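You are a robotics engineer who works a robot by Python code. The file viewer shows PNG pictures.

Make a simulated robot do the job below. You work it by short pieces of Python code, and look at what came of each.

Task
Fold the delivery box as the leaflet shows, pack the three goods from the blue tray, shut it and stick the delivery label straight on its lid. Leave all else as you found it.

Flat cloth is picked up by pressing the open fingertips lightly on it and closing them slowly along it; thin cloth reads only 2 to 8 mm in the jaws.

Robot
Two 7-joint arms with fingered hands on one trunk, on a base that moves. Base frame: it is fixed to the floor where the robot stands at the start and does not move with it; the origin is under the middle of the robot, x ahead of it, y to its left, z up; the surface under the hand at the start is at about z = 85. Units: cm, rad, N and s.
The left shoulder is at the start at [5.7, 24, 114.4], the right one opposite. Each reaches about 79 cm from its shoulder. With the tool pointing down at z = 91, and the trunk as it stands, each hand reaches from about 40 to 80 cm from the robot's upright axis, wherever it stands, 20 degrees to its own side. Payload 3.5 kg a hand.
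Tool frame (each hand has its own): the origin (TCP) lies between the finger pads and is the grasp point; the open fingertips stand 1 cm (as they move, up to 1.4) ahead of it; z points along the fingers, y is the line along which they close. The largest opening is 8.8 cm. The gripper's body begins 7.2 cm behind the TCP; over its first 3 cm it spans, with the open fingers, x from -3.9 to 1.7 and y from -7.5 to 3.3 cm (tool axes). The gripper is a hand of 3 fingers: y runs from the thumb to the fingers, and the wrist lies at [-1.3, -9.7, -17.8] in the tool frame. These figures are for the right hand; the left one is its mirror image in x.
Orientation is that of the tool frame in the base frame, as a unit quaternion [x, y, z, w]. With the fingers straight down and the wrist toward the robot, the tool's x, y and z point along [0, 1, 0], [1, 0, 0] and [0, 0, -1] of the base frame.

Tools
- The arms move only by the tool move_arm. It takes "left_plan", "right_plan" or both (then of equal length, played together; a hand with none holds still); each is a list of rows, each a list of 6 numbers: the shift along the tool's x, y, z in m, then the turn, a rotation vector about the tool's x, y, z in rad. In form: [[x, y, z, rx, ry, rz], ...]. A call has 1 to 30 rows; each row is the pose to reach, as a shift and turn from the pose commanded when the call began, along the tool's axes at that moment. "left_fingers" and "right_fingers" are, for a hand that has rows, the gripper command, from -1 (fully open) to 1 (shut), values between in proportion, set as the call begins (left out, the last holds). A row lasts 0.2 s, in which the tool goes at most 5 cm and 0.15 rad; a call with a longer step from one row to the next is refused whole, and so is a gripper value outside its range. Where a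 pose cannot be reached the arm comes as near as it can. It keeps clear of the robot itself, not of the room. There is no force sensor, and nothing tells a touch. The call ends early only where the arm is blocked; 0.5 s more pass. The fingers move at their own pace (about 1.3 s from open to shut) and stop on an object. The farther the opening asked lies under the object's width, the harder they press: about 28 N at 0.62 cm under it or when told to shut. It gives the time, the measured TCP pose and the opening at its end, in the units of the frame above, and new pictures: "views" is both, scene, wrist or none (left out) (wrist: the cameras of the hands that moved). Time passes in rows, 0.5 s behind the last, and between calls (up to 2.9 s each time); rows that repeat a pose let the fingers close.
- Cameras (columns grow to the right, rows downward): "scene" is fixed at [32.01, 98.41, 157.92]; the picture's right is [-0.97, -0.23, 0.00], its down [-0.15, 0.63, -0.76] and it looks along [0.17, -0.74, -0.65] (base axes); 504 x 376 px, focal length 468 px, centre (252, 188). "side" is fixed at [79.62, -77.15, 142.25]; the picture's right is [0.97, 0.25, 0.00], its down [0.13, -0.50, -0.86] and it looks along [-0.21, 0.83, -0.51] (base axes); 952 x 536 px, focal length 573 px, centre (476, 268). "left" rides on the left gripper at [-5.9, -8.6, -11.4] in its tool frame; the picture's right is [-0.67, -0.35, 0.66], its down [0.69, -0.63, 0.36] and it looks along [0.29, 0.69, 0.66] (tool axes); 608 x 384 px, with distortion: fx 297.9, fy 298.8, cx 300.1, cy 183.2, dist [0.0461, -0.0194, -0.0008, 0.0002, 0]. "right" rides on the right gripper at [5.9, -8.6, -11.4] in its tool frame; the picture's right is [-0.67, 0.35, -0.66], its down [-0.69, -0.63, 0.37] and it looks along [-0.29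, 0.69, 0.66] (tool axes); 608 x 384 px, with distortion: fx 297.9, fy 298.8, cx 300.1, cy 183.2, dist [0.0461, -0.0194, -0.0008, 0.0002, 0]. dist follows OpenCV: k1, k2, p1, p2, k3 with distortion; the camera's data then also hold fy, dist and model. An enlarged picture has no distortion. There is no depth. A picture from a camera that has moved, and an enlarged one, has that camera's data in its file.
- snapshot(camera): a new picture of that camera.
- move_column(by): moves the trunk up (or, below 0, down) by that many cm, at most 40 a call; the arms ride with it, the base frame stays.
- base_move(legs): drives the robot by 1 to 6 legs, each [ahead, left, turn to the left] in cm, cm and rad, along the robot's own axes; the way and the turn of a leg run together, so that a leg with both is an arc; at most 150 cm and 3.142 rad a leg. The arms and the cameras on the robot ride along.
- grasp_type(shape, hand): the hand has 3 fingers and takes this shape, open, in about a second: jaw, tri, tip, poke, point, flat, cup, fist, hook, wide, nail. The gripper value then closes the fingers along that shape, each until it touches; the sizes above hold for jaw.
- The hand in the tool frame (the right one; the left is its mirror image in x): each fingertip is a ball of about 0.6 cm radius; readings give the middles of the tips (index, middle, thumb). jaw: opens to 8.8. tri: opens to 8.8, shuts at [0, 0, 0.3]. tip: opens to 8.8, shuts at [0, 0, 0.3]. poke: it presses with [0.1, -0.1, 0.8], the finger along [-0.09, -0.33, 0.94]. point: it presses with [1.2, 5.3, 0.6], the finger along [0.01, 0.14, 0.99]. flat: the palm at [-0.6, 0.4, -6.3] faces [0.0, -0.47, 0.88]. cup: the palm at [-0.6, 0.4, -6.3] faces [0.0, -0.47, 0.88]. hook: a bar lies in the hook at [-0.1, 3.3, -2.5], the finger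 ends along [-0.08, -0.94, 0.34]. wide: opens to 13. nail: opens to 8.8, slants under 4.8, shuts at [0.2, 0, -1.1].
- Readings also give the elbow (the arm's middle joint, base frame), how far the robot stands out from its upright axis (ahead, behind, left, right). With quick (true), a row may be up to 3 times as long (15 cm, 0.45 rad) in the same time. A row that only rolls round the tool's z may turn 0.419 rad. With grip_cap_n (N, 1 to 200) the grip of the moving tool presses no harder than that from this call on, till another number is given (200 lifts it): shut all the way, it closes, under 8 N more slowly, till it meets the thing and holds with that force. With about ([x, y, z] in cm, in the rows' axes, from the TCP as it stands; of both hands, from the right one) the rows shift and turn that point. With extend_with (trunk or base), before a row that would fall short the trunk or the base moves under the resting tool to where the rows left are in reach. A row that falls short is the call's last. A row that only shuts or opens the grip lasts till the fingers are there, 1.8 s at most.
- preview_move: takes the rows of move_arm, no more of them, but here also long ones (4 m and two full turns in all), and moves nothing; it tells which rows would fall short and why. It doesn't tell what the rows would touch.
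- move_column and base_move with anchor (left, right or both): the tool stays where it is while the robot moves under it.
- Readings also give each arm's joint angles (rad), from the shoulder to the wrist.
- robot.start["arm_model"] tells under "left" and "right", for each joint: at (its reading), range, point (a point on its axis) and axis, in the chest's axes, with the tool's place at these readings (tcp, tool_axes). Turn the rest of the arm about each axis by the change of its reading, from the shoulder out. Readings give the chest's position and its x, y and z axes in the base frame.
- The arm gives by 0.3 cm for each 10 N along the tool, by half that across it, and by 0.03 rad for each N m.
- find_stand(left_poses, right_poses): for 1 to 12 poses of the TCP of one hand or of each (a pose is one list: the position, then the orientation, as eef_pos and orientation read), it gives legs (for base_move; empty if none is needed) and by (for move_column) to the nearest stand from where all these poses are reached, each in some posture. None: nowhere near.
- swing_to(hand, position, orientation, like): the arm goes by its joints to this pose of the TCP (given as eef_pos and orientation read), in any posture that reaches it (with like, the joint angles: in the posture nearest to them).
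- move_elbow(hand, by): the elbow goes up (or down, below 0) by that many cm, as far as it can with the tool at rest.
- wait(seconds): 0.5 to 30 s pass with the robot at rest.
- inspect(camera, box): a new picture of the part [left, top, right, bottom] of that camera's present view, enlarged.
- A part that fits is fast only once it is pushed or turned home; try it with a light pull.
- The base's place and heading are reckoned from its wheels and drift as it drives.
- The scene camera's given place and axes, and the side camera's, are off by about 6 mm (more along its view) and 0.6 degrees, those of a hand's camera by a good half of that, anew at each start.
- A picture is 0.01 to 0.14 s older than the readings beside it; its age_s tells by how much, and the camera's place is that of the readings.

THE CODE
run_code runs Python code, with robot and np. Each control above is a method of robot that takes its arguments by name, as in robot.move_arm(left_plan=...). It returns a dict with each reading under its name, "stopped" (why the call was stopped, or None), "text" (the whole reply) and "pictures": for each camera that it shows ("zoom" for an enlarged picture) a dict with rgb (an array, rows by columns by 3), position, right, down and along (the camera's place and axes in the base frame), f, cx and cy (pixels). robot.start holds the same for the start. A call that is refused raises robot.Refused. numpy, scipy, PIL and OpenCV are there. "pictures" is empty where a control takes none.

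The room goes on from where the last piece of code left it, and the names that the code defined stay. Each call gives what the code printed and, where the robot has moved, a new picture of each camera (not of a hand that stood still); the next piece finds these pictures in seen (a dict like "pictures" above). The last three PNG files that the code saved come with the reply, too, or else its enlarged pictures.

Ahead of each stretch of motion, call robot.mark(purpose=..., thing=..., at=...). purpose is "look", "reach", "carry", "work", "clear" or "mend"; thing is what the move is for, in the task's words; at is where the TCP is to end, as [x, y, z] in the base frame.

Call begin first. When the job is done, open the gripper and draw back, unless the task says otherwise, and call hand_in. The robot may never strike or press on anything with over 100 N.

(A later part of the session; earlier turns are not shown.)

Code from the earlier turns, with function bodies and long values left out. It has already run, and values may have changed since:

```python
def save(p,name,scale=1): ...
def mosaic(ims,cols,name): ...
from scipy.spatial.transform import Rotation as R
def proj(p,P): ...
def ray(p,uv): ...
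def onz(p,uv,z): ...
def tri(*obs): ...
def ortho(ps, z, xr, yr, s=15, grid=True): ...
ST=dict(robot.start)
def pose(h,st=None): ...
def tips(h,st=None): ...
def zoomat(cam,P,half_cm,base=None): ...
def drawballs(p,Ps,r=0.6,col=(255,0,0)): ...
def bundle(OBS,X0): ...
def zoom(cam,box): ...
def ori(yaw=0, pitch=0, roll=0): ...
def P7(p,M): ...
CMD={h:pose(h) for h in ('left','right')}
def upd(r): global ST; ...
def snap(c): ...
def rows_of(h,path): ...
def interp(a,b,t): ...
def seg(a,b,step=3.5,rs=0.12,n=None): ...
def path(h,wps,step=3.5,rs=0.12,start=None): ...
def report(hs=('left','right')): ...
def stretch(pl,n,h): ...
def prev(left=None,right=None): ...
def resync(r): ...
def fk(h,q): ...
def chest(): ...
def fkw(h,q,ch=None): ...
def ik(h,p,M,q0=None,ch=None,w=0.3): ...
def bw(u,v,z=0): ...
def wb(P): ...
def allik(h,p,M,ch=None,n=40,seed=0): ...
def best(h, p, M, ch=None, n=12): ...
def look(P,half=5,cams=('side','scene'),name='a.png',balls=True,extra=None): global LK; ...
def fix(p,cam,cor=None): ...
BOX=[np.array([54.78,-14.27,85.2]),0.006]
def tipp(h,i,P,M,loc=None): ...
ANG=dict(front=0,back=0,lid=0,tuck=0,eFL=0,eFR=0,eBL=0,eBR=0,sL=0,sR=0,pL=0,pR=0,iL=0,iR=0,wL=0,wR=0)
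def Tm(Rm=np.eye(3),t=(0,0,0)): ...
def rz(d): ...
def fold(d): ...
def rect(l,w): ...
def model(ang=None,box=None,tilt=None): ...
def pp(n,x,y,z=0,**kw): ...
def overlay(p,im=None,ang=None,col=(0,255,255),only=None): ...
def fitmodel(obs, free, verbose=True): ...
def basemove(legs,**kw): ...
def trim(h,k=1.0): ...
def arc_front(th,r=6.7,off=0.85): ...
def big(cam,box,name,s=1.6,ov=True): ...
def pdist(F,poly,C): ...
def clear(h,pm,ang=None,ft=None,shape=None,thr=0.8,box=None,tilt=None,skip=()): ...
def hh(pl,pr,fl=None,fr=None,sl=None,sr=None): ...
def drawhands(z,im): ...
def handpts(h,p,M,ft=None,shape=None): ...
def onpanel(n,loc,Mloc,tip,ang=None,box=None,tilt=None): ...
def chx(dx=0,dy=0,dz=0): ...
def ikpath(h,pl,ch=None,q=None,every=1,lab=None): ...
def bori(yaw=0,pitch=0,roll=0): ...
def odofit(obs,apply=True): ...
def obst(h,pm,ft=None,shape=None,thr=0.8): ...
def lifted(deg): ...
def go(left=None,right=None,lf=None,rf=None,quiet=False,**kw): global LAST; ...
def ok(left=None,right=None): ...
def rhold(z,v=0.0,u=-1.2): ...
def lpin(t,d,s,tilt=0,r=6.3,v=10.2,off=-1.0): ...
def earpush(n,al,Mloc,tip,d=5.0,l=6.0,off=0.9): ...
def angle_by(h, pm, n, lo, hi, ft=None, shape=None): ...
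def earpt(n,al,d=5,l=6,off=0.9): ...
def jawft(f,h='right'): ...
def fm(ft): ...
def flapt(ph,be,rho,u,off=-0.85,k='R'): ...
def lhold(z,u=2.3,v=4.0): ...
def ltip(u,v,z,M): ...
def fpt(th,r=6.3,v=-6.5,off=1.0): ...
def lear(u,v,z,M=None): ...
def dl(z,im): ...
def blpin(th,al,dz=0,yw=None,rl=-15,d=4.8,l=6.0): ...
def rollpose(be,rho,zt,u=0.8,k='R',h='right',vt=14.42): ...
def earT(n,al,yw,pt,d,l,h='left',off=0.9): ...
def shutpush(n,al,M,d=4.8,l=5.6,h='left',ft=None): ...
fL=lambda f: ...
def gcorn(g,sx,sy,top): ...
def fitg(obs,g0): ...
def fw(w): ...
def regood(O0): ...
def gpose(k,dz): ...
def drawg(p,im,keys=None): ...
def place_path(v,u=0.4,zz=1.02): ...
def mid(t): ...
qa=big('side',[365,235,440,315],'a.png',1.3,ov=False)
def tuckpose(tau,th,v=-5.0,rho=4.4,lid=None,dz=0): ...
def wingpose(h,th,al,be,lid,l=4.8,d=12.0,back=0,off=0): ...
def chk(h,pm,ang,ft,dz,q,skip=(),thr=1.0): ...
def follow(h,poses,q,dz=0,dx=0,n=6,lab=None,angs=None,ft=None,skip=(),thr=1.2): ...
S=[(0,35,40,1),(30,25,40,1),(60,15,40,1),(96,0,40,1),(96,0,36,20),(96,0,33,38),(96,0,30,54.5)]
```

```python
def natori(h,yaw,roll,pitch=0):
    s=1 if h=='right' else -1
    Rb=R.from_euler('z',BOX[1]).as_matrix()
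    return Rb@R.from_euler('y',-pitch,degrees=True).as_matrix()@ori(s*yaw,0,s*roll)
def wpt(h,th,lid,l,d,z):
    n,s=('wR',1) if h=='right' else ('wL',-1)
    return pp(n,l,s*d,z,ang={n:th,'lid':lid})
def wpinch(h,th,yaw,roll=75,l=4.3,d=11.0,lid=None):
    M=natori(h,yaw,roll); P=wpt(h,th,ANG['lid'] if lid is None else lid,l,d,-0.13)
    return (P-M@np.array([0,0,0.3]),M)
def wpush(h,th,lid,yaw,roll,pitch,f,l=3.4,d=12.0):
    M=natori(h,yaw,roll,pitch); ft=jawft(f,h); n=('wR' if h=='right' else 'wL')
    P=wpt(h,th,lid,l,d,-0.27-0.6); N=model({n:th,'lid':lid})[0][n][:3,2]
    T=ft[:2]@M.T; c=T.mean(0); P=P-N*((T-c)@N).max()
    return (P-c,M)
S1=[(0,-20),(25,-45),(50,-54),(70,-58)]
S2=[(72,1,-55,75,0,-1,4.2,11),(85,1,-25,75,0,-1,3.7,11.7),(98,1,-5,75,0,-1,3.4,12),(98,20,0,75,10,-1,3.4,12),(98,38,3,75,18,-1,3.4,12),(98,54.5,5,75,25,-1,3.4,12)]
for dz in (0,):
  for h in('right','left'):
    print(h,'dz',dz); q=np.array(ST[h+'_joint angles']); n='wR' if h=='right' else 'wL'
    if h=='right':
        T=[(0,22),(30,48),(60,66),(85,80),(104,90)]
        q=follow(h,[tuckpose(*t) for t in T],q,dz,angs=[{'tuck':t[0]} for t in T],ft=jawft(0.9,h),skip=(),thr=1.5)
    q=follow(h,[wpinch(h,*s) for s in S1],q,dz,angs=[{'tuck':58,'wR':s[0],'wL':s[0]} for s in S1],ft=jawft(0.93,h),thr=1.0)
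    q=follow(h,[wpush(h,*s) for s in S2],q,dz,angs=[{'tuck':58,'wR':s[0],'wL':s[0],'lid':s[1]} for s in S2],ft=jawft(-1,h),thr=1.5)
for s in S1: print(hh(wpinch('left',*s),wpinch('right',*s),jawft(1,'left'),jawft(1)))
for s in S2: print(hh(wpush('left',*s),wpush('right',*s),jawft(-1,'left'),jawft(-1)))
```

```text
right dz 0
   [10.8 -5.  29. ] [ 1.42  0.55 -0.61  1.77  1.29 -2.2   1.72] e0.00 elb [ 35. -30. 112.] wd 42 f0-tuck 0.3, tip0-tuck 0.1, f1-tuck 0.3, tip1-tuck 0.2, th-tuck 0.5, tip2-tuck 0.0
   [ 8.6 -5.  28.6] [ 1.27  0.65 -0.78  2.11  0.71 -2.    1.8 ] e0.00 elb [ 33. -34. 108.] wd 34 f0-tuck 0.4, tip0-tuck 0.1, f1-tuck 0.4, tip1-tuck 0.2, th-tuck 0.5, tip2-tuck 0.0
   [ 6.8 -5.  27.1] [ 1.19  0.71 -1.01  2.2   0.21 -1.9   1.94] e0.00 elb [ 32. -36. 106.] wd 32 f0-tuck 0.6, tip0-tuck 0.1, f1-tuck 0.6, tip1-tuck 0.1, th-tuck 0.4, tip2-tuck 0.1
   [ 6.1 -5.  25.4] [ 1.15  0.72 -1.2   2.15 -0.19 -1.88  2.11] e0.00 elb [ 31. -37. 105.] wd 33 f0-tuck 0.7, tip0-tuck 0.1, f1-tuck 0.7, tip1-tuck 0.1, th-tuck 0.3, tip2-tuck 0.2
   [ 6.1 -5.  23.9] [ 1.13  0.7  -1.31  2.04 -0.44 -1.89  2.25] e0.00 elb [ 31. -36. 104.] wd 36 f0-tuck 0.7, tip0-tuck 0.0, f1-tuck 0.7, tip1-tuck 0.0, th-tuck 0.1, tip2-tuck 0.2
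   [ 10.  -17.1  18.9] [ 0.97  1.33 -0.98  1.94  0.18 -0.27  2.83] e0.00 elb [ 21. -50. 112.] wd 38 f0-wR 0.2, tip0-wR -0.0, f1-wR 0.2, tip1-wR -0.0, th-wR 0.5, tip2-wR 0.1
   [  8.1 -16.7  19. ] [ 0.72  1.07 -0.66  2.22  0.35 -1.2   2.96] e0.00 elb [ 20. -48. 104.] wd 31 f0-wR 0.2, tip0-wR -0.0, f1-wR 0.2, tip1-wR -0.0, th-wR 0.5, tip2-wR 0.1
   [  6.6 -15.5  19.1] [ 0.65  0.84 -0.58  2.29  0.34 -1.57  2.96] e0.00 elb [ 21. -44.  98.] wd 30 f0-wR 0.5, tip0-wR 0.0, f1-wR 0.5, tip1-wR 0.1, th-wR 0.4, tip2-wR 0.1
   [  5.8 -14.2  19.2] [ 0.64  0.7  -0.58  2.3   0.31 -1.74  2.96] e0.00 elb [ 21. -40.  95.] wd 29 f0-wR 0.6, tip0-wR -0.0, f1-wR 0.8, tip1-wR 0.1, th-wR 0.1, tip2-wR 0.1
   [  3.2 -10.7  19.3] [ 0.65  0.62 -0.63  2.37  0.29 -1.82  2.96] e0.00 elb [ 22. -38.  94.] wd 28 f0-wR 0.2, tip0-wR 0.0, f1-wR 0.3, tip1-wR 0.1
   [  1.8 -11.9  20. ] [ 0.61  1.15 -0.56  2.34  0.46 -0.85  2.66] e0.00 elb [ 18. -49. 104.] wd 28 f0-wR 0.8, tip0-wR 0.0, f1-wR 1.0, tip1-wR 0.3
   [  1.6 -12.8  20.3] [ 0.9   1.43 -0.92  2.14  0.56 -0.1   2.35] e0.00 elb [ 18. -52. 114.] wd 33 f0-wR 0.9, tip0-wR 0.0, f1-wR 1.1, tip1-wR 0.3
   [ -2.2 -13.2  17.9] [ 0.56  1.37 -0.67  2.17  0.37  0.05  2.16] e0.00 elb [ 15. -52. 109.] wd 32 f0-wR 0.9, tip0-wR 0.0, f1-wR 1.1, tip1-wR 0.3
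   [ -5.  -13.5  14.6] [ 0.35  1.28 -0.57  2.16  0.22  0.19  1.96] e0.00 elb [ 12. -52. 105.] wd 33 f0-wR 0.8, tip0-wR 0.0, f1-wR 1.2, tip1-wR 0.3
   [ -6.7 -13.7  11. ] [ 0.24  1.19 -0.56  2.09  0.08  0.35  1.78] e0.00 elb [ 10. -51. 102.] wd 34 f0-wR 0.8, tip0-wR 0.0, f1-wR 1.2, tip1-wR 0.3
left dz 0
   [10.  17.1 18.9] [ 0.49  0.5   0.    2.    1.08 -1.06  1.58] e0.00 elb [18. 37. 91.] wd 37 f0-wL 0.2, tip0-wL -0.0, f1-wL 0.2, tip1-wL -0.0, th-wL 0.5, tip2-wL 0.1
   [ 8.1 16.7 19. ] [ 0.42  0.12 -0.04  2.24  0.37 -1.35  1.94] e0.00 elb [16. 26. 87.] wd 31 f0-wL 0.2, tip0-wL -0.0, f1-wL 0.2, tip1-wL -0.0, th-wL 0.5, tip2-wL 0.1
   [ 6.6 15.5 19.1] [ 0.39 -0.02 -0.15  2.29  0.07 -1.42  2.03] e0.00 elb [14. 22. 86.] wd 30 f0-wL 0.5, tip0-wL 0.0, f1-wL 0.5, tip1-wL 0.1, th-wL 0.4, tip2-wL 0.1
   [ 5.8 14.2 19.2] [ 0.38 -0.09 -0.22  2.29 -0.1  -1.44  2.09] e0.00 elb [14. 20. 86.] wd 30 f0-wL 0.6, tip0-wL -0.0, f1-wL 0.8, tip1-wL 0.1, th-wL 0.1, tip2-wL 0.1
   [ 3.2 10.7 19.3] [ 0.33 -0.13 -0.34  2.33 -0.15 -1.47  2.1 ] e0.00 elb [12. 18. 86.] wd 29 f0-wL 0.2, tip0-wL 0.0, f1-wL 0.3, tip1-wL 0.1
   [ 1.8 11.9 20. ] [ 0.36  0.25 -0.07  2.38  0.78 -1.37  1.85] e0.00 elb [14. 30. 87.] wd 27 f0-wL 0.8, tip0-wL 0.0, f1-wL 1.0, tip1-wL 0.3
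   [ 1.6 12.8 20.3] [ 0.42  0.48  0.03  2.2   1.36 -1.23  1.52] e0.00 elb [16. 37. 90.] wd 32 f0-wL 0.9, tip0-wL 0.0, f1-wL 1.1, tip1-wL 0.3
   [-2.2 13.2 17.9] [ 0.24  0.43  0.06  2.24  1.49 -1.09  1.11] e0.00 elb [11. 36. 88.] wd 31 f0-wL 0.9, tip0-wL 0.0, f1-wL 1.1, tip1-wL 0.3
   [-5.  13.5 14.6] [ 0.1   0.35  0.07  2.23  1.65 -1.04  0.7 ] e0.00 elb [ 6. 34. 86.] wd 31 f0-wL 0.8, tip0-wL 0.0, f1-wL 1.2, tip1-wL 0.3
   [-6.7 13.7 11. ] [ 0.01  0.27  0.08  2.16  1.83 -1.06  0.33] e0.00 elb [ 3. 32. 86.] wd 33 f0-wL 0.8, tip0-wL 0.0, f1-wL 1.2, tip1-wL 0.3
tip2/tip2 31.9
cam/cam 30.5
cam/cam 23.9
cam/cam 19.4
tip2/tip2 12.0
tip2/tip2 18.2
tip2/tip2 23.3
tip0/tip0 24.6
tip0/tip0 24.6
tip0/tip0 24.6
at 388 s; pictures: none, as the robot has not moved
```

```python
S1=[(0,-20,48),(25,-45,48),(50,-54,48),(70,-56,48)]
S2=[(72,1,-52,48,0,-1,4.2,11.5),(85,1,-25,48,0,-1,3.7,12),(98,1,-5,48,0,-1,3.4,12),(98,20,0,48,4,-1,3.4,12),(98,38,3,48,8,-1,3.4,12),(98,54.5,5,48,12,-1,3.4,12)]
for dx in (0,-8):
  for h in('right','left'):
    print(h,'dx',dx); q=np.array(ST[h+'_joint angles']); n='wR' if h=='right' else 'wL'
    if h=='right':
        T=[(0,22),(60,66),(104,90)]
        q=follow(h,[tuckpose(*t) for t in T],q,0,dx)
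    q=follow(h,[wpinch(h,*s,d=11.7) for s in S1],q,0,dx,angs=[{'tuck':58,'wR':s[0],'wL':s[0]} for s in S1],ft=jawft(0.93,h),thr=2.0,skip=(n,))
    q=follow(h,[wpush(h,*s) for s in S2],q,0,dx,angs=[{'tuck':58,'wR':s[0],'wL':s[0],'lid':s[1]} for s in S2],ft=jawft(-1,h),thr=1.5 )
for s in S1: print(hh(wpinch('left',*s),wpinch('right',*s),jawft(1,'left'),jawft(1)))
for s in S2: print(hh(wpush('left',*s),wpush('right',*s),jawft(-1,'left'),jawft(-1)))
```

```text
right dx 0
   [10.8 -5.  29. ] [ 1.42  0.55 -0.61  1.77  1.29 -2.2   1.72] e0.00 elb [ 35. -30. 112.] wd 42 
   [ 6.8 -5.  27.1] [ 1.19  0.71 -1.01  2.2   0.21 -1.9   1.94] e0.00 elb [ 32. -36. 106.] wd 32 
   [ 6.1 -5.  23.9] [ 1.13  0.7  -1.31  2.04 -0.44 -1.89  2.25] e0.00 elb [ 31. -36. 104.] wd 36 
   [ 10.1 -17.   19.7] [ 1.11  1.28 -0.85  1.95  1.22 -0.89  1.97] e0.00 elb [ 23. -49. 114.] wd 38 
   [  8.2 -16.6  19.9] [ 1.15  1.17 -0.86  2.17  1.05 -1.58  2.79] e0.00 elb [ 25. -47. 112.] wd 33 
   [  6.7 -15.5  20. ] [ 0.98  0.88 -0.62  2.22  1.12 -2.12  2.96] e0.01 elb [ 27. -42. 105.] wd 31 
   [  5.9 -14.2  20. ] [ 0.91  0.68 -0.5   2.23  1.1  -2.36  2.96] e0.00 elb [ 28. -38. 100.] wd 31 
   [  3.2 -10.9  19.9] [ 0.87  0.53 -0.48  2.3   1.11 -2.51  2.96] e0.00 elb [ 27. -35.  97.] wd 29 f0-wR 0.2, tip0-wR 0.0, f1-wR 0.5, tip1-wR 0.3
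   [  1.9 -12.   20.4] [ 0.72  0.75 -0.25  2.32  1.2  -1.81  2.22] e0.00 elb [ 23. -42.  98.] wd 29 f0-wR 0.6, tip0-wR 0.0, f1-wR 1.3, tip1-wR 0.7
   [  1.5 -12.9  20.4] [ 0.67  0.77 -0.1   2.16  1.51 -1.58  1.67] e0.00 elb [ 22. -43.  98.] wd 33 f0-wR 0.6, tip0-wR 0.0, f1-wR 1.5, tip1-wR 0.8
   [ -2.3 -13.3  18.4] [ 0.5   0.75 -0.02  2.28  1.52 -1.51  1.5 ] e0.00 elb [ 18. -43.  95.] wd 30 f0-wR 0.6, tip0-wR 0.0, f1-wR 1.5, tip1-wR 0.8
   [ -5.2 -13.6  15.5] [ 0.32  0.69  0.03  2.36  1.48 -1.43  1.31] e0.00 elb [ 13. -43.  92.] wd 28 f0-wR 0.6, tip0-wR 0.0, f1-wR 1.5, tip1-wR 0.9
   [ -7.1 -13.8  12.1] [ 0.17  0.6   0.04  2.38  1.43 -1.33  1.06] e0.00 elb [  8. -41.  90.] wd 27 f0-wR 0.6, tip0-wR 0.0, f1-wR 1.5, tip1-wR 0.9
left dx 0
   [10.1 17.  19.7] [ 0.76  0.75 -0.2   2.01  1.2  -1.55  1.88] e0.00 elb [24. 41. 99.] wd 36 
   [ 8.2 16.6 19.9] [ 0.8   0.59 -0.31  2.19  0.97 -2.12  2.53] e0.00 elb [26. 36. 97.] wd 32 
   [ 6.7 15.5 20. ] [ 0.81  0.41 -0.33  2.22  0.92 -2.45  2.74] e0.00 elb [26. 31. 95.] wd 31 
   [ 5.9 14.2 20. ] [ 0.81  0.32 -0.35  2.22  0.89 -2.56  2.79] e0.00 elb [26. 29. 94.] wd 31 
   [ 3.2 10.9 19.9] [ 0.79  0.22 -0.4   2.28  0.89 -2.65  2.8 ] e0.00 elb [26. 26. 93.] wd 30 f0-wL 0.2, tip0-wL 0.0, f1-wL 0.5, tip1-wL 0.3
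   [ 1.9 12.  20.4] [ 0.71  0.49 -0.21  2.35  1.15 -2.09  2.26] e0.00 elb [24. 35. 94.] wd 28 f0-wL 0.6, tip0-wL 0.0, f1-wL 1.3, tip1-wL 0.7
   [ 1.5 12.9 20.4] [ 0.66  0.54 -0.03  2.23  1.44 -1.85  1.78] e0.00 elb [23. 37. 94.] wd 31 f0-wL 0.6, tip0-wL 0.0, f1-wL 1.5, tip1-wL 0.8
   [-2.3 13.3 18.4] [ 0.51  0.51  0.02  2.35  1.44 -1.78  1.62] e0.00 elb [19. 37. 91.] wd 28 f0-wL 0.6, tip0-wL 0.0, f1-wL 1.5, tip1-wL 0.8
   [-5.2 13.6 15.5] [ 0.33  0.44  0.04  2.43  1.38 -1.68  1.4 ] e0.00 elb [14. 36. 89.] wd 26 f0-wL 0.6, tip0-wL 0.0, f1-wL 1.5, tip1-wL 0.9
   [-7.1 13.8 12.1] [ 0.16  0.36  0.04  2.45  1.31 -1.54  1.13] e0.00 elb [ 8. 34. 87.] wd 25 f0-wL 0.6, tip0-wL 0.0, f1-wL 1.5, tip1-wL 0.9
right dx -8
   [10.8 -5.  29. ] [ 1.47  0.44 -0.53  1.39  1.02 -1.88  1.35] e0.00 elb [ 28. -27. 112.] wd 49 
   [ 6.8 -5.  27.1] [ 1.12  0.59 -0.83  1.9   0.01 -1.5   1.69] e0.00 elb [ 24. -34. 103.] wd 39 
   [ 6.1 -5.  23.9] [ 1.03  0.58 -1.04  1.73 -0.7  -1.45  2.14] e0.00 elb [ 22. -34. 100.] wd 42 
   [ 10.1 -17.   19.7] [ 1.11  0.99 -0.68  1.57  1.34 -0.99  1.64] e0.00 elb [ 20. -44. 109.] wd 46 
   [  8.2 -16.6  19.9] [ 1.09  0.92 -0.68  1.82  0.98 -1.51  2.46] e0.00 elb [ 21. -42. 108.] wd 41 
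   [  6.7 -15.5  20. ] [ 1.11  0.85 -0.7   1.89  0.98 -1.81  2.74] e0.00 elb [ 22. -40. 107.] wd 39 
   [  5.9 -14.2  20. ] [ 1.13  0.81 -0.71  1.91  1.   -1.93  2.84] e0.00 elb [ 22. -39. 107.] wd 39 
   [  3.2 -10.9  19.9] [ 1.12  0.77 -0.73  2.01  1.02 -2.    2.89] e0.00 elb [ 23. -38. 106.] wd 36 f0-wR 0.2, tip0-wR 0.0, f1-wR 0.5, tip1-wR 0.3
   [  1.9 -12.   20.4] [ 1.    0.99 -0.6   2.01  1.13 -1.34  2.18] e0.00 elb [ 18. -44. 107.] wd 36 f0-wR 0.6, tip0-wR 0.0, f1-wR 1.3, tip1-wR 0.7
   [  1.5 -12.9  20.4] [ 0.96  1.03 -0.52  1.84  1.52 -1.08  1.5 ] e0.00 elb [ 17. -46. 107.] wd 40 f0-wR 0.6, tip0-wR 0.0, f1-wR 1.5, tip1-wR 0.8
   [ -2.3 -13.3  18.4] [ 0.8   1.08 -0.46  1.97  1.51 -0.97  1.36] e0.00 elb [ 14. -48. 106.] wd 37 f0-wR 0.6, tip0-wR 0.0, f1-wR 1.5, tip1-wR 0.8
   [ -5.2 -13.6  15.5] [ 0.64  1.1  -0.41  2.07  1.43 -0.85  1.24] e0.00 elb [ 11. -49. 104.] wd 35 f0-wR 0.6, tip0-wR 0.0, f1-wR 1.5, tip1-wR 0.9
   [ -7.1 -13.8  12.1] [ 0.5   1.07 -0.4   2.1   1.35 -0.73  1.09] e0.00 elb [  8. -49. 101.] wd 34 f0-wR 0.6, tip0-wR 0.0, f1-wR 1.5, tip1-wR 0.9
left dx -8
   [10.1 17.  19.7] [ 0.93  0.68 -0.25  1.65  1.16 -1.39  1.66] e0.00 elb [ 20.  38. 101.] wd 44 
   [ 8.2 16.6 19.9] [ 0.91  0.53 -0.3   1.85  0.81 -1.84  2.29] e0.00 elb [21. 34. 99.] wd 40 
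   [ 6.7 15.5 20. ] [ 0.92  0.41 -0.31  1.9   0.72 -2.09  2.49] e0.00 elb [21. 31. 97.] wd 39 
   [ 5.9 14.2 20. ] [ 0.92  0.35 -0.32  1.91  0.69 -2.17  2.55] e0.00 elb [21. 29. 97.] wd 39 
   [ 3.2 10.9 19.9] [ 0.9   0.28 -0.36  1.98  0.71 -2.24  2.56] e0.00 elb [20. 27. 96.] wd 37 f0-wL 0.2, tip0-wL 0.0, f1-wL 0.5, tip1-wL 0.3
   [ 1.9 12.  20.4] [ 0.83  0.51 -0.23  2.04  1.04 -1.81  2.05] e0.00 elb [19. 34. 97.] wd 36 f0-wL 0.6, tip0-wL 0.0, f1-wL 1.3, tip1-wL 0.7
   [ 1.5 12.9 20.4] [ 0.81  0.58 -0.12  1.9   1.37 -1.62  1.58] e0.00 elb [18. 36. 97.] wd 39 f0-wL 0.6, tip0-wL 0.0, f1-wL 1.5, tip1-wL 0.8
   [-2.3 13.3 18.4] [ 0.67  0.58 -0.08  2.04  1.39 -1.56  1.45] e0.00 elb [15. 38. 95.] wd 36 f0-wL 0.6, tip0-wL 0.0, f1-wL 1.5, tip1-wL 0.8
   [-5.2 13.6 15.5] [ 0.51  0.54 -0.05  2.14  1.35 -1.47  1.29] e0.00 elb [11. 38. 92.] wd 33 f0-wL 0.6, tip0-wL 0.0, f1-wL 1.5, tip1-wL 0.9
   [-7.1 13.8 12.1] [ 0.37  0.49 -0.04  2.17  1.29 -1.35  1.09] e0.00 elb [ 7. 37. 90.] wd 32 f0-wL 0.6, tip0-wL 0.0, f1-wL 1.5, tip1-wL 0.9
tip2/tip2 31.9
cam/cam 23.0
cam/cam 17.7
cam/cam 14.5
cam/cam 9.2
tip2/tip2 18.5
tip2/tip2 23.6
tip0/tip0 24.6
tip0/tip0 24.6
tip0/tip0 24.6
at 388 s; pictures: none, as the robot has not moved
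```

```python
Mb=bori(-90)
robot.mark(purpose='clear',thing='detergent cake',at=list(bw(0.5,8.5,12.5)))
go(left=[(bw(0.8,7.8,1.7),Mb)]*3,lf=-0.45,quiet=True); print(ST['left_width'],np.round(wb(tips('left')),2))
go(left=path('left',[(bw(0.8,7.7,3.6),Mb,1.0),(bw(0.6,7.4,9.5),Mb,3),(bw(0.5,8.5,12.5),Mb,3)]))
```

```text
NOTE ["left joints allow a turn about the tool's z of: [3.84, -2.443]"]
6.29 [[ 0.45  4.13  1.44]
 [ 1.8   4.15  1.59]
 [ 0.87 11.64  1.36]]
NOTE ["left joints allow a turn about the tool's z of: [1.047, -2.094]"]
left at [46.55  7.17 97.78] err [ 0.05 -0.1   0.08] rot [-0.002 -0.     0.001] w 6.49 q [1.079, 0.731, -0.59, 1.765, 2.068, -1.738, 0.037] elb [30.49, 37.84, 104.39]
   tips [[46.19, 3.44, 97.43], [47.54, 3.39, 97.48], [46.41, 11.14, 97.42]]
at 391 s; pictures: scene, left, side
```

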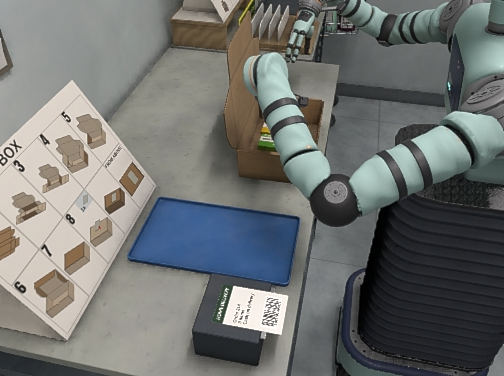

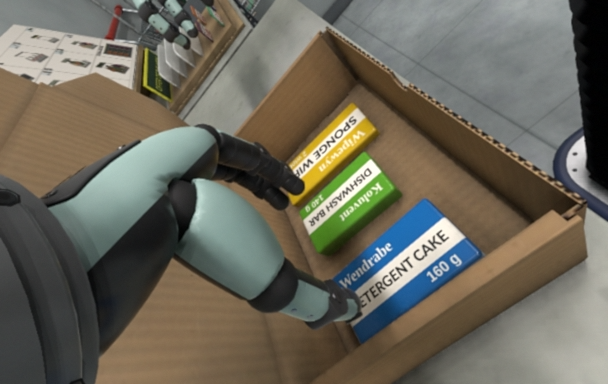

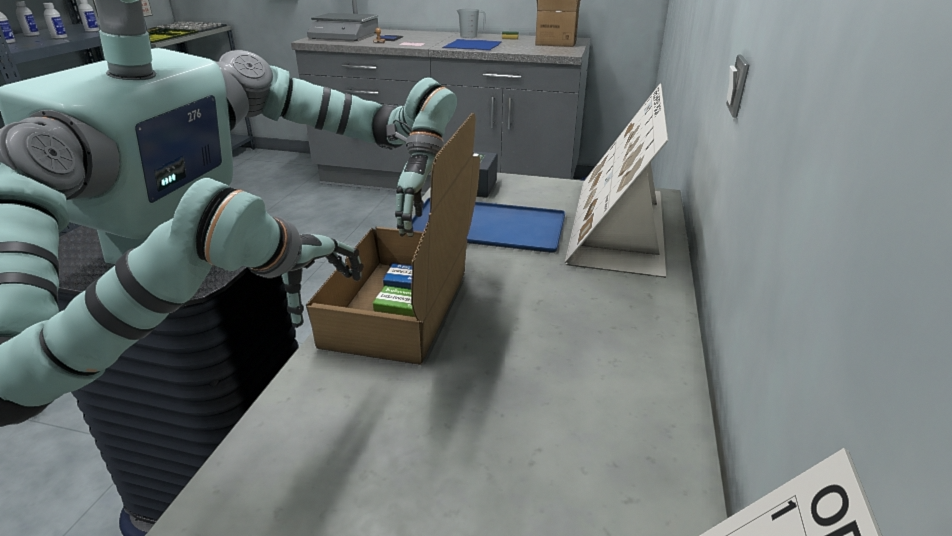

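```python
robot.mark(purpose='reach',thing='tuck flap of the lid',at=[38,-23,101.4])
r=basemove([[-8,-1,0]])
trim('left'); trim('right')
look(tips('left').mean(0),half=7,name='a.png'); LKl=dict(LK)
look(tips('right').mean(0),half=7,name='b.png'); LKr=dict(LK)
```

```text
None [-8.51  -1.06   0.001]
left at [38.99  6.28 97.59] err [-0.38  0.22 -0.11] rot [-0.002 -0.     0.006] w 6.49 q [1.079, 0.73, -0.59, 1.759, 2.066, -1.738, 0.033] elb [22.61, 36.61, 104.99]
   tips [[38.65, 2.55, 97.24], [39.99, 2.5, 97.29], [38.83, 10.25, 97.23]]
right at [ 38.16 -23.84 101.32] err [-0.51  0.38 -0.12] rot [-0.    -0.     0.003] w 8.13 q [0.698, 0.946, -0.061, 1.869, 2.236, -1.819, 0.009] elb [13.74, -47.05, 101.79]
   tips [[39.1, -19.08, 102.02], [40.48, -19.33, 101.87], [36.7, -28.58, 100.3]]
at 395 s; pictures: scene, right, left, side, a.png, b.png
```

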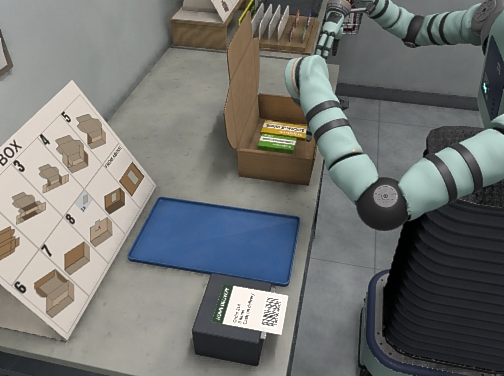

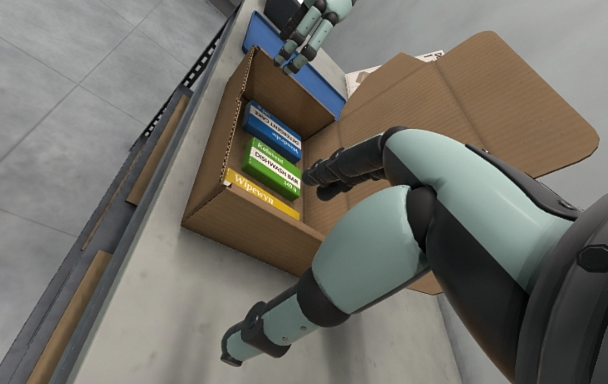

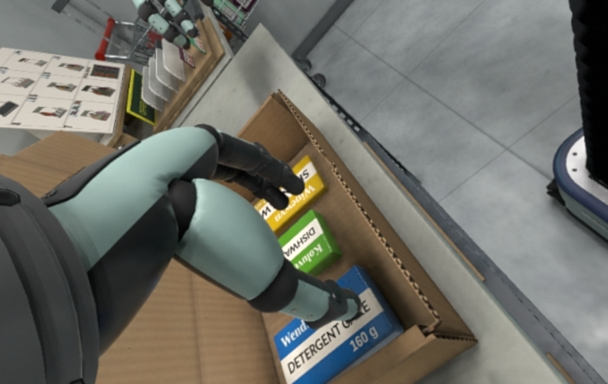

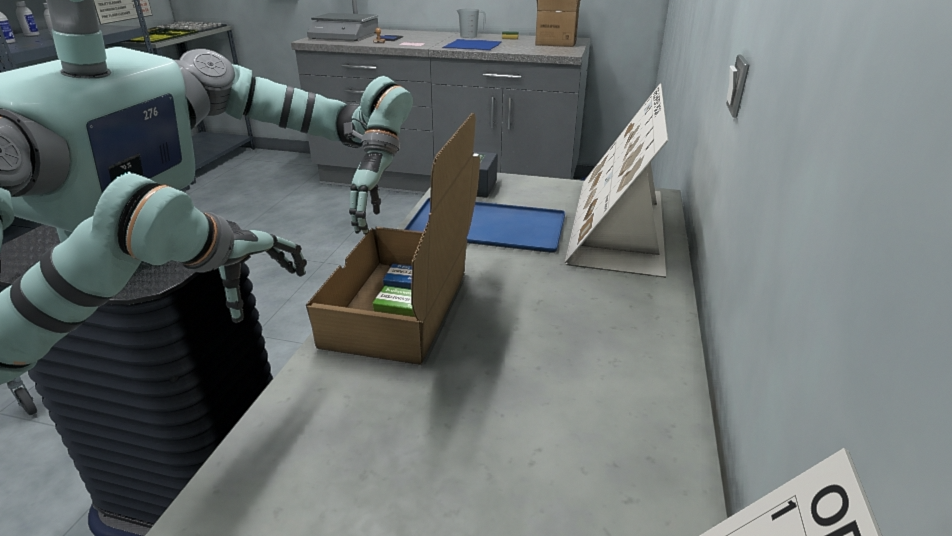

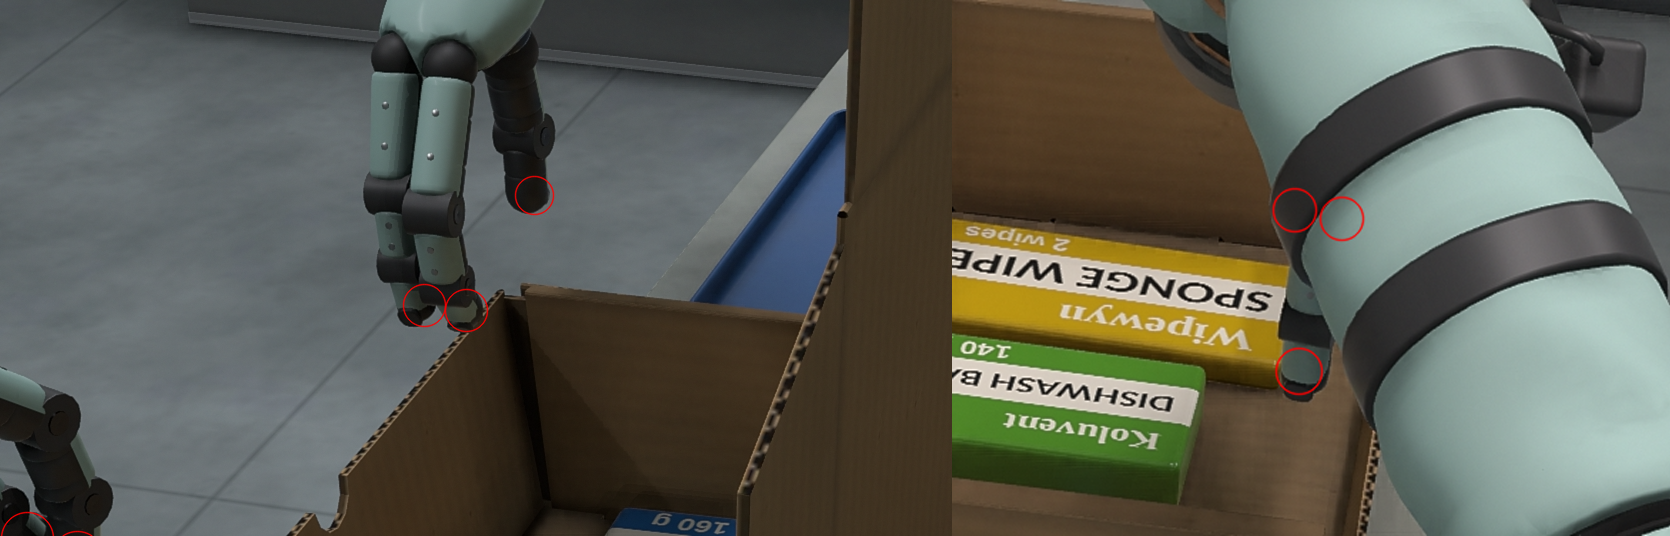

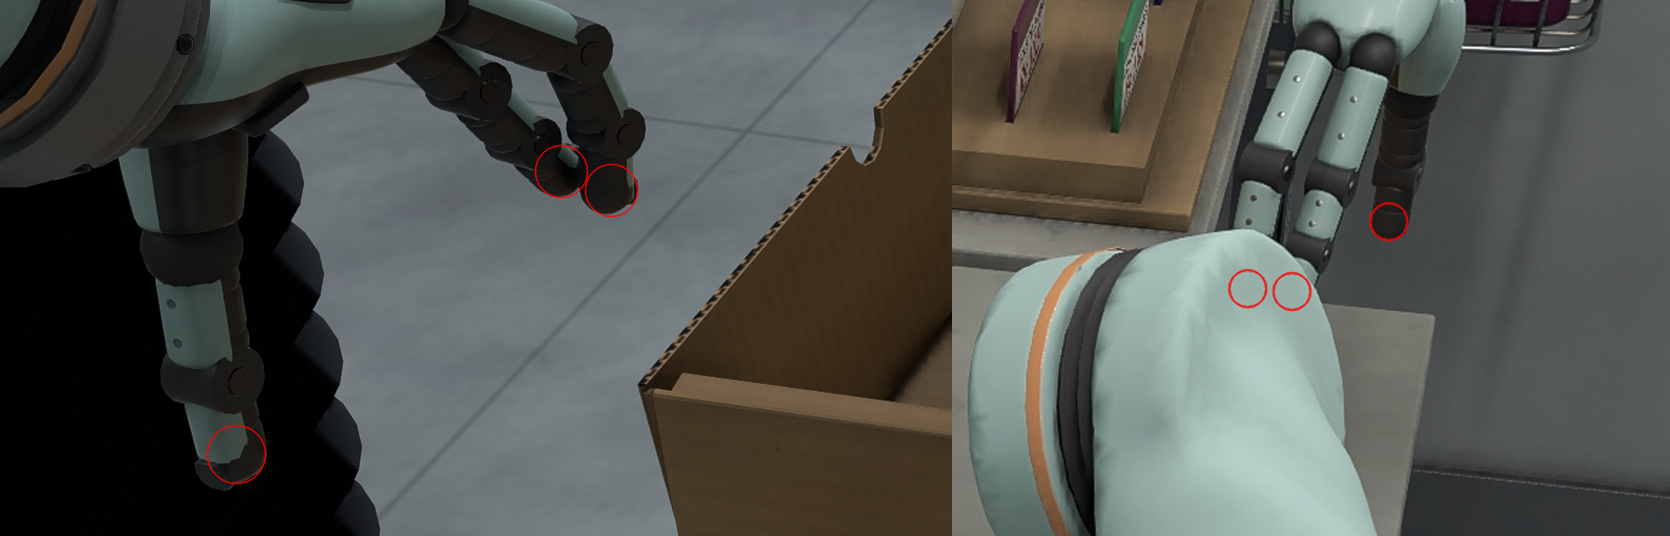

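```python
qa=big('side',[280,100,520,380],'a.png',1.6,ov=False)
qg=big('scene',[205,10,345,195],'b.png',2.6,ov=False)
qr=big('right',[170,20,400,290],'c.png',2.2,ov=False)
```

```text
at 400 s; pictures: a.png, b.png, c.png
```

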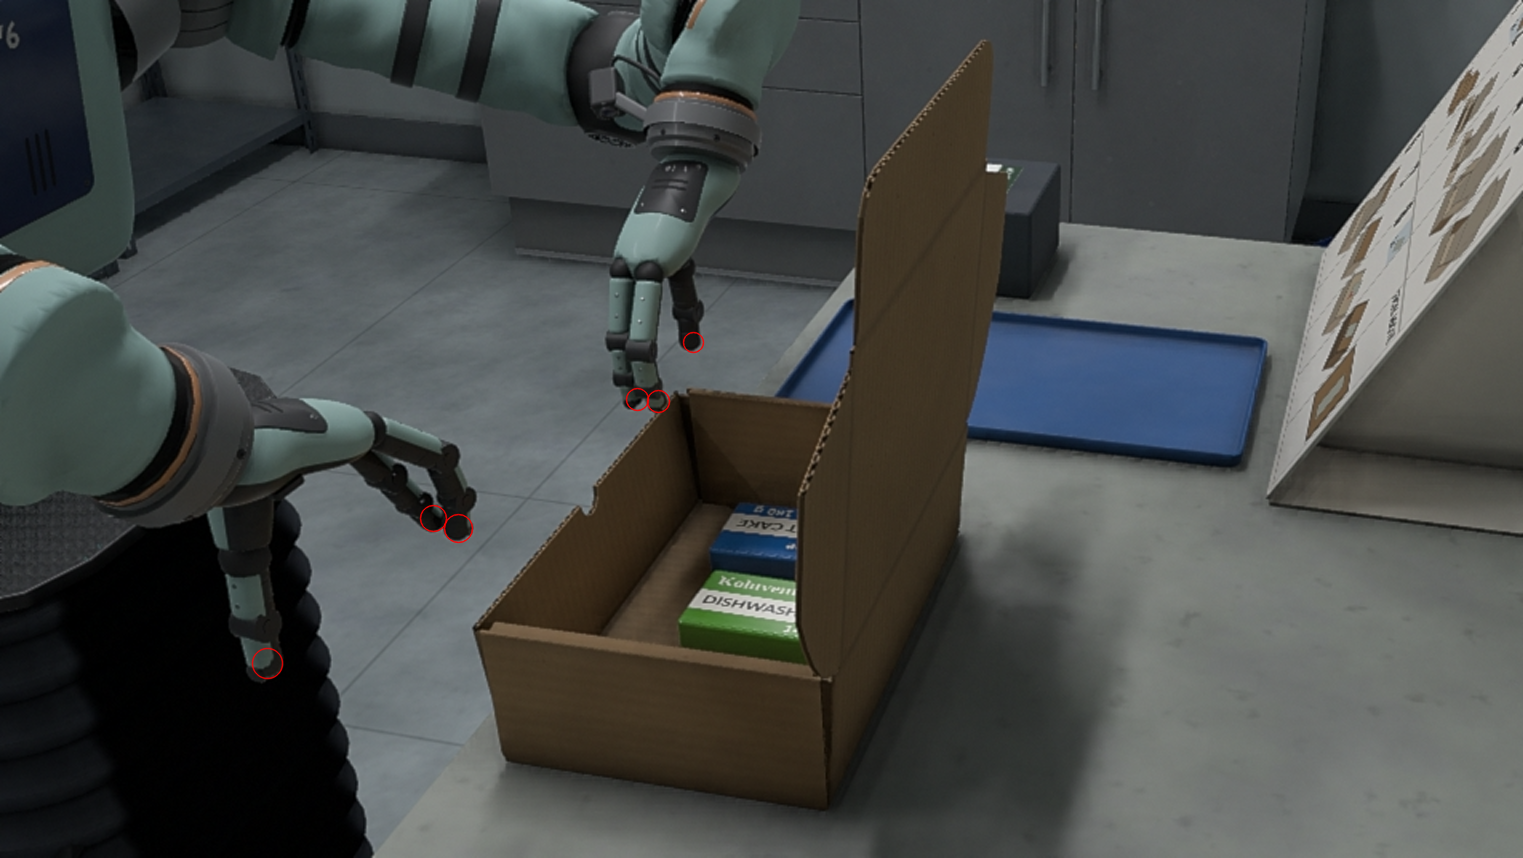

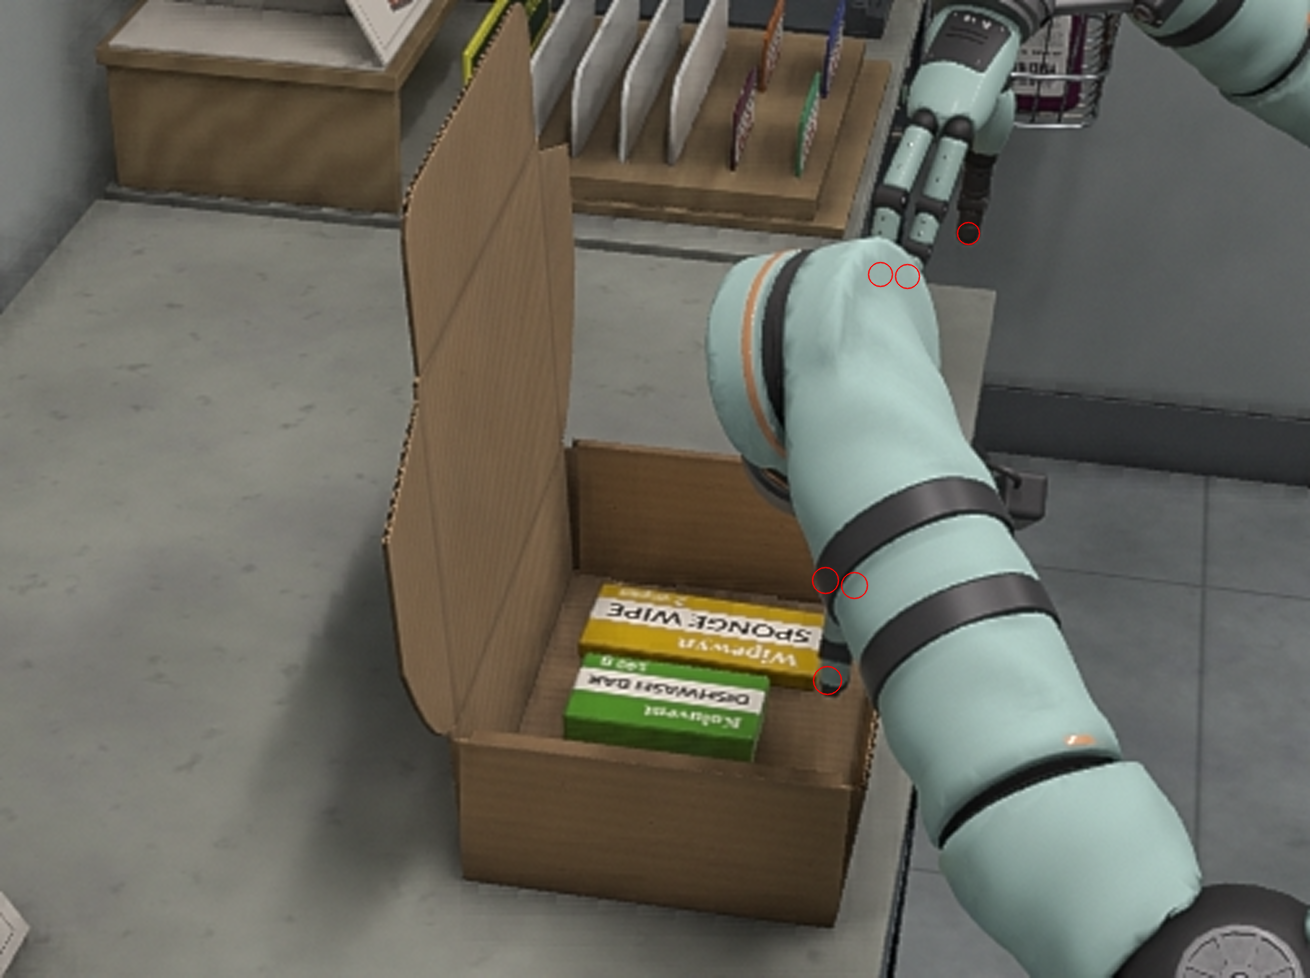

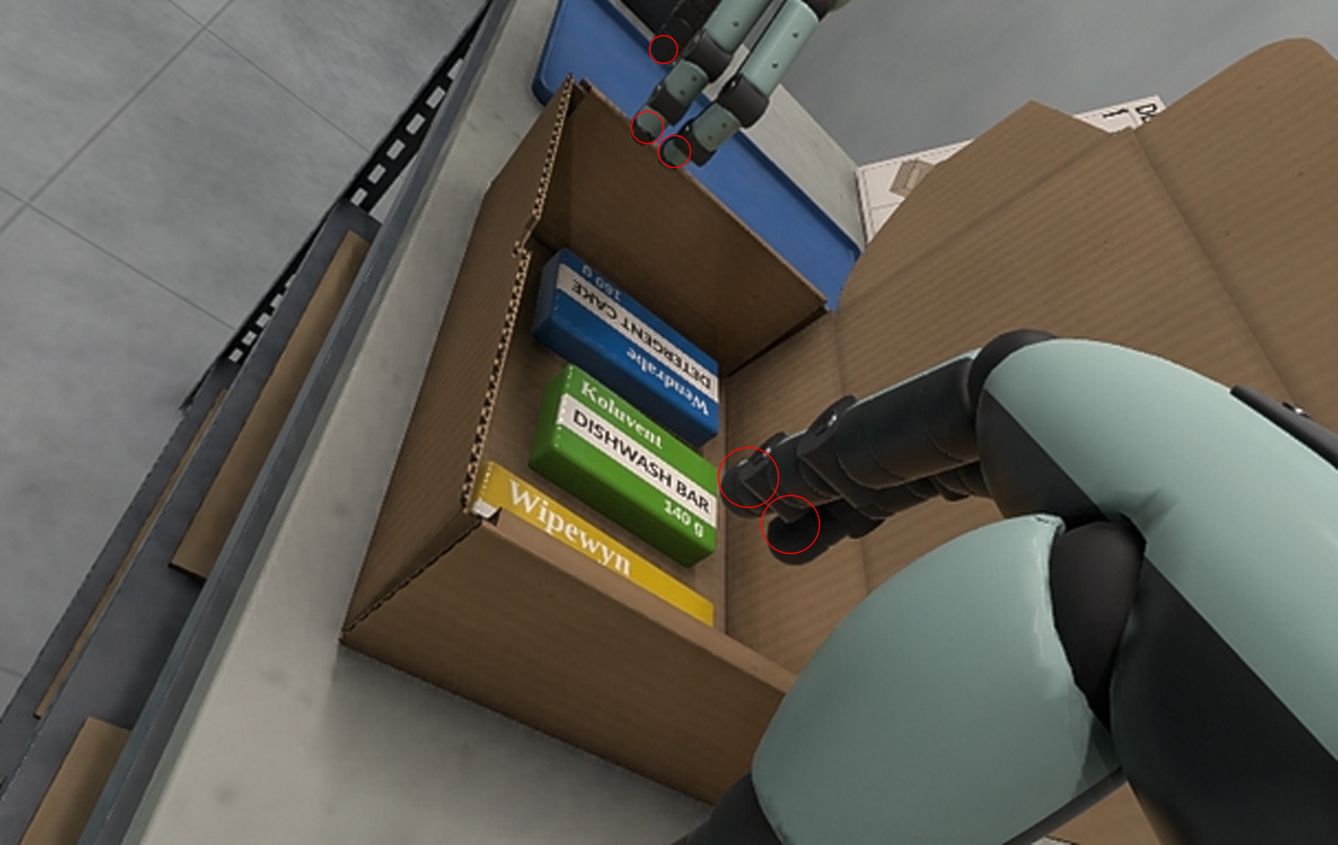

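```python
fitmodel([(qa,(506,760),'base',(-8.75,-13.8,-0.25)),(qa,(828,808),'base',(8.75,-13.8,-0.25)),(qa,(958,535),'base',(8.75,13.8,-0.25)),(qg,(463,878),'base',(8.75,13.8,-0.25)),(qg,(834,926),'base',(-8.75,13.8,-0.25)),(qa,(476,629),'front',(7.85,13.3,-0.13)),(qa,(678,393),'front',(7.85,-13.3,-0.13)),(qa,(802,492),'wR',(7,13.6,-0.13)),(qg,(386,540),'wL',(7,-13.6,-0.13)),(qg,(568,143),'wR',(7,13.6)),(qa,(1006,173),'wL',(7,-13.6,-0.2)),(qa,(853,350),'lid',(16.75,-12.3,-0.13)),(qg,(416,381),'lid',(16.75,12.3,-0.13))],['xy','yaw','front','lid','wL','wR'])
print('blue',np.round(wb(onz(qa,(738,503),86.74)),2),np.round(wb(onz(qr,(562,250),86.74)),2),np.round(wb(onz(qr,(720,364),86.74)),2),'yellow',np.round(wb(onz(qg,(604,584),86.21)),2))
qa2=big('side',[280,100,520,380],'a.png',1.6)
```

```text
BOX [array([46.288, -1.361, 85.2  ]), np.float64(0.02697715058204297)] tilt [0 0] {'front': 87.2, 'lid': 0.5, 'wL': 1.2, 'wR': -0.3} res [-0.16  0.24  0.03  0.34  0.18 -0.2  -0.06  0.2   0.1   0.22  0.03 -0.02 -0.03 -0.12 -0.08  0.21 -0.01  0.09 -0.04 -0.01  0.   -0.08 -0.    0.07  0.01  0.06]
blue [-4.92 11.19  1.54] [-4.34 10.87  1.54] [ 6.9  11.64  1.54] yellow [  6.36 -10.72   1.01]
at 402 s; pictures: a.png
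```

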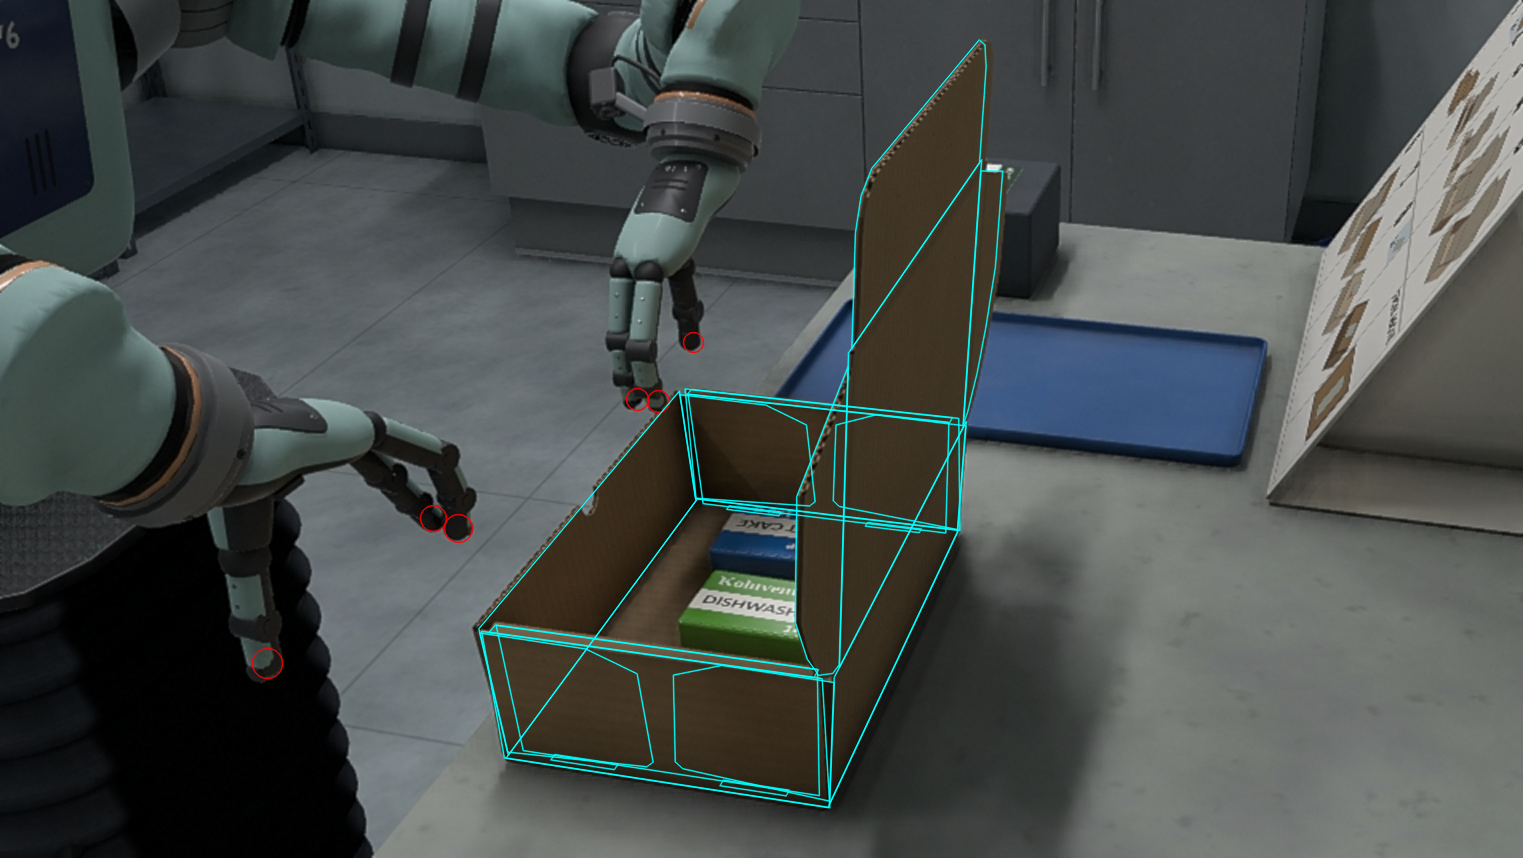

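```python
ANG['wL']=0.5; ANG['wR']=0
VT=-3.5
Pt,Mt=tuckpose(0,22,v=VT); Pt=Pt-Mt@np.array([0,0,0.3])
up=model()[0]['tuck'][:3,0]
pr=path('right',[(bw(-3,-15,27),bori(30,18),4.5),(bw(4,-7,34),bori(5,22),4.5),(Pt+up*5.2,Mt,4),(Pt+up*2.5,Mt,2.7),(Pt,Mt,1.5)],rs=0.14)
RL=55; WD=11.5
def wpre(h,back,yaw=-20):
    P,M=wpinch(h,0,yaw,RL,d=WD); s=1 if h=='left' else -1
    return (P+(bw(0,s*np.sin(np.radians(RL)),np.cos(np.radians(RL)))-bw(0,0,0))*back,M)
a=wpre('left',7.0)
pl=path('left',[(bw(-3,18,18),interp(CMD['left'],a,0.45)[1],4),(bw(4,24,22.5),interp(CMD['left'],a,0.85)[1],4),(a[0],a[1],3)],rs=0.14)
print(len(pr),len(pl))
for h,P,f in(('right',pr,-0.05),('left',pl,-0.1)):
    for pm in P:
        c=clear(h,pm,ft=jawft(f,h),thr=2.0)
        if c: print(h,np.round(wb(pm[0]),1),c)
print(ok(left=pl,right=pr))
```

```text
15 16
right [10.9 -3.5 30.5] f0-tuck 1.9, tip0-tuck 1.9, f1-tuck 1.9, tip1-tuck 2.0
right [10.8 -3.5 29.3] f0-tuck 1.8, tip0-tuck 1.9, f1-tuck 1.9, tip1-tuck 2.0
every row is in reach
left fingertips at the last pose, as now bent (base frame): [[59.4, 22.5, 109.0], [59.1, 23.3, 107.9], [52.1, 20.0, 108.6]]
right fingertips at the last pose, as now bent (base frame): [[61.9, -4.1, 115.9], [62.1, -5.5, 115.8], [52.5, -4.8, 112.9]]
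True
at 404 s; pictures: scene, side
```

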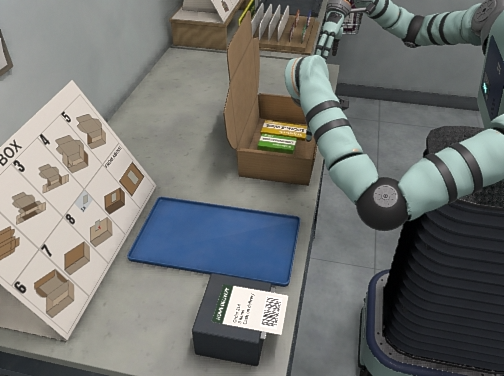

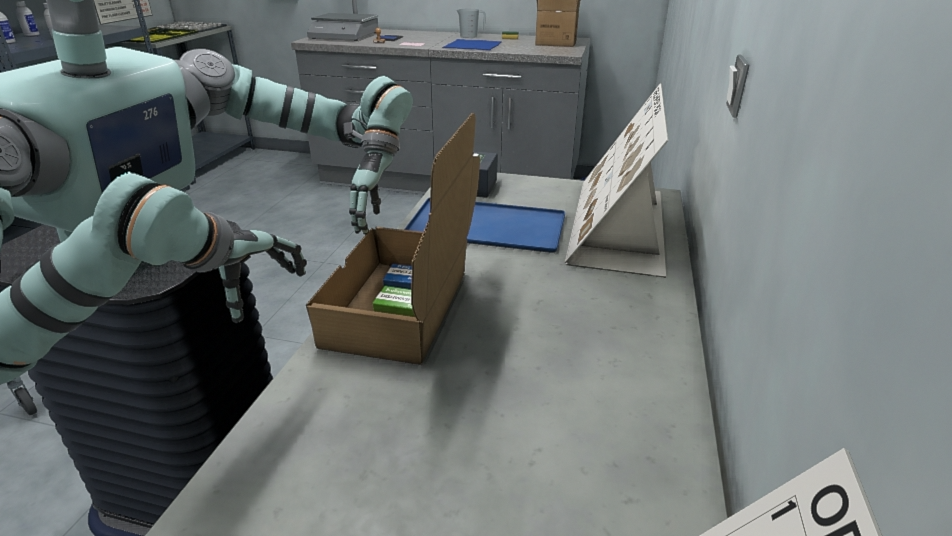

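```python
robot.mark(purpose='reach',thing='tuck flap of the lid',at=list(Pt))
go(left=pl,right=pr,lf=-0.1,rf=-0.05,grip_cap_n=200)
look(Pt,half=7,name='a.png',extra=overlay)
```

```text
NOTE ["left joints allow a turn about the tool's z of: [2.094, -1.745]", "right joints allow a turn about the tool's z of: [1.222, -1.571]"]
left at [ 55.55  21.79 108.85] err [-0.24  0.12  0.12] rot [ 0.001 -0.002 -0.001] w 4.75 q [0.918, 0.998, -0.319, 1.667, 1.4, -1.119, 1.609] elb [17.34, 44.45, 106.24]
   tips [[58.52, 22.33, 109.02], [58.17, 23.11, 107.91], [52.72, 20.35, 108.61]]
right at [ 57.18  -4.39 114.69] err [0.02 0.18 0.24] rot [ 0.001 -0.001  0.003] w 4.53 q [1.573, 0.499, -0.71, 1.389, 1.14, -1.843, 1.473] elb [28.52, -27.79, 115.45]
   tips [[60.11, -3.81, 115.3], [60.04, -5.18, 115.27], [54.45, -4.51, 113.53]]
at 408 s; pictures: scene, right, left, side, a.png
```

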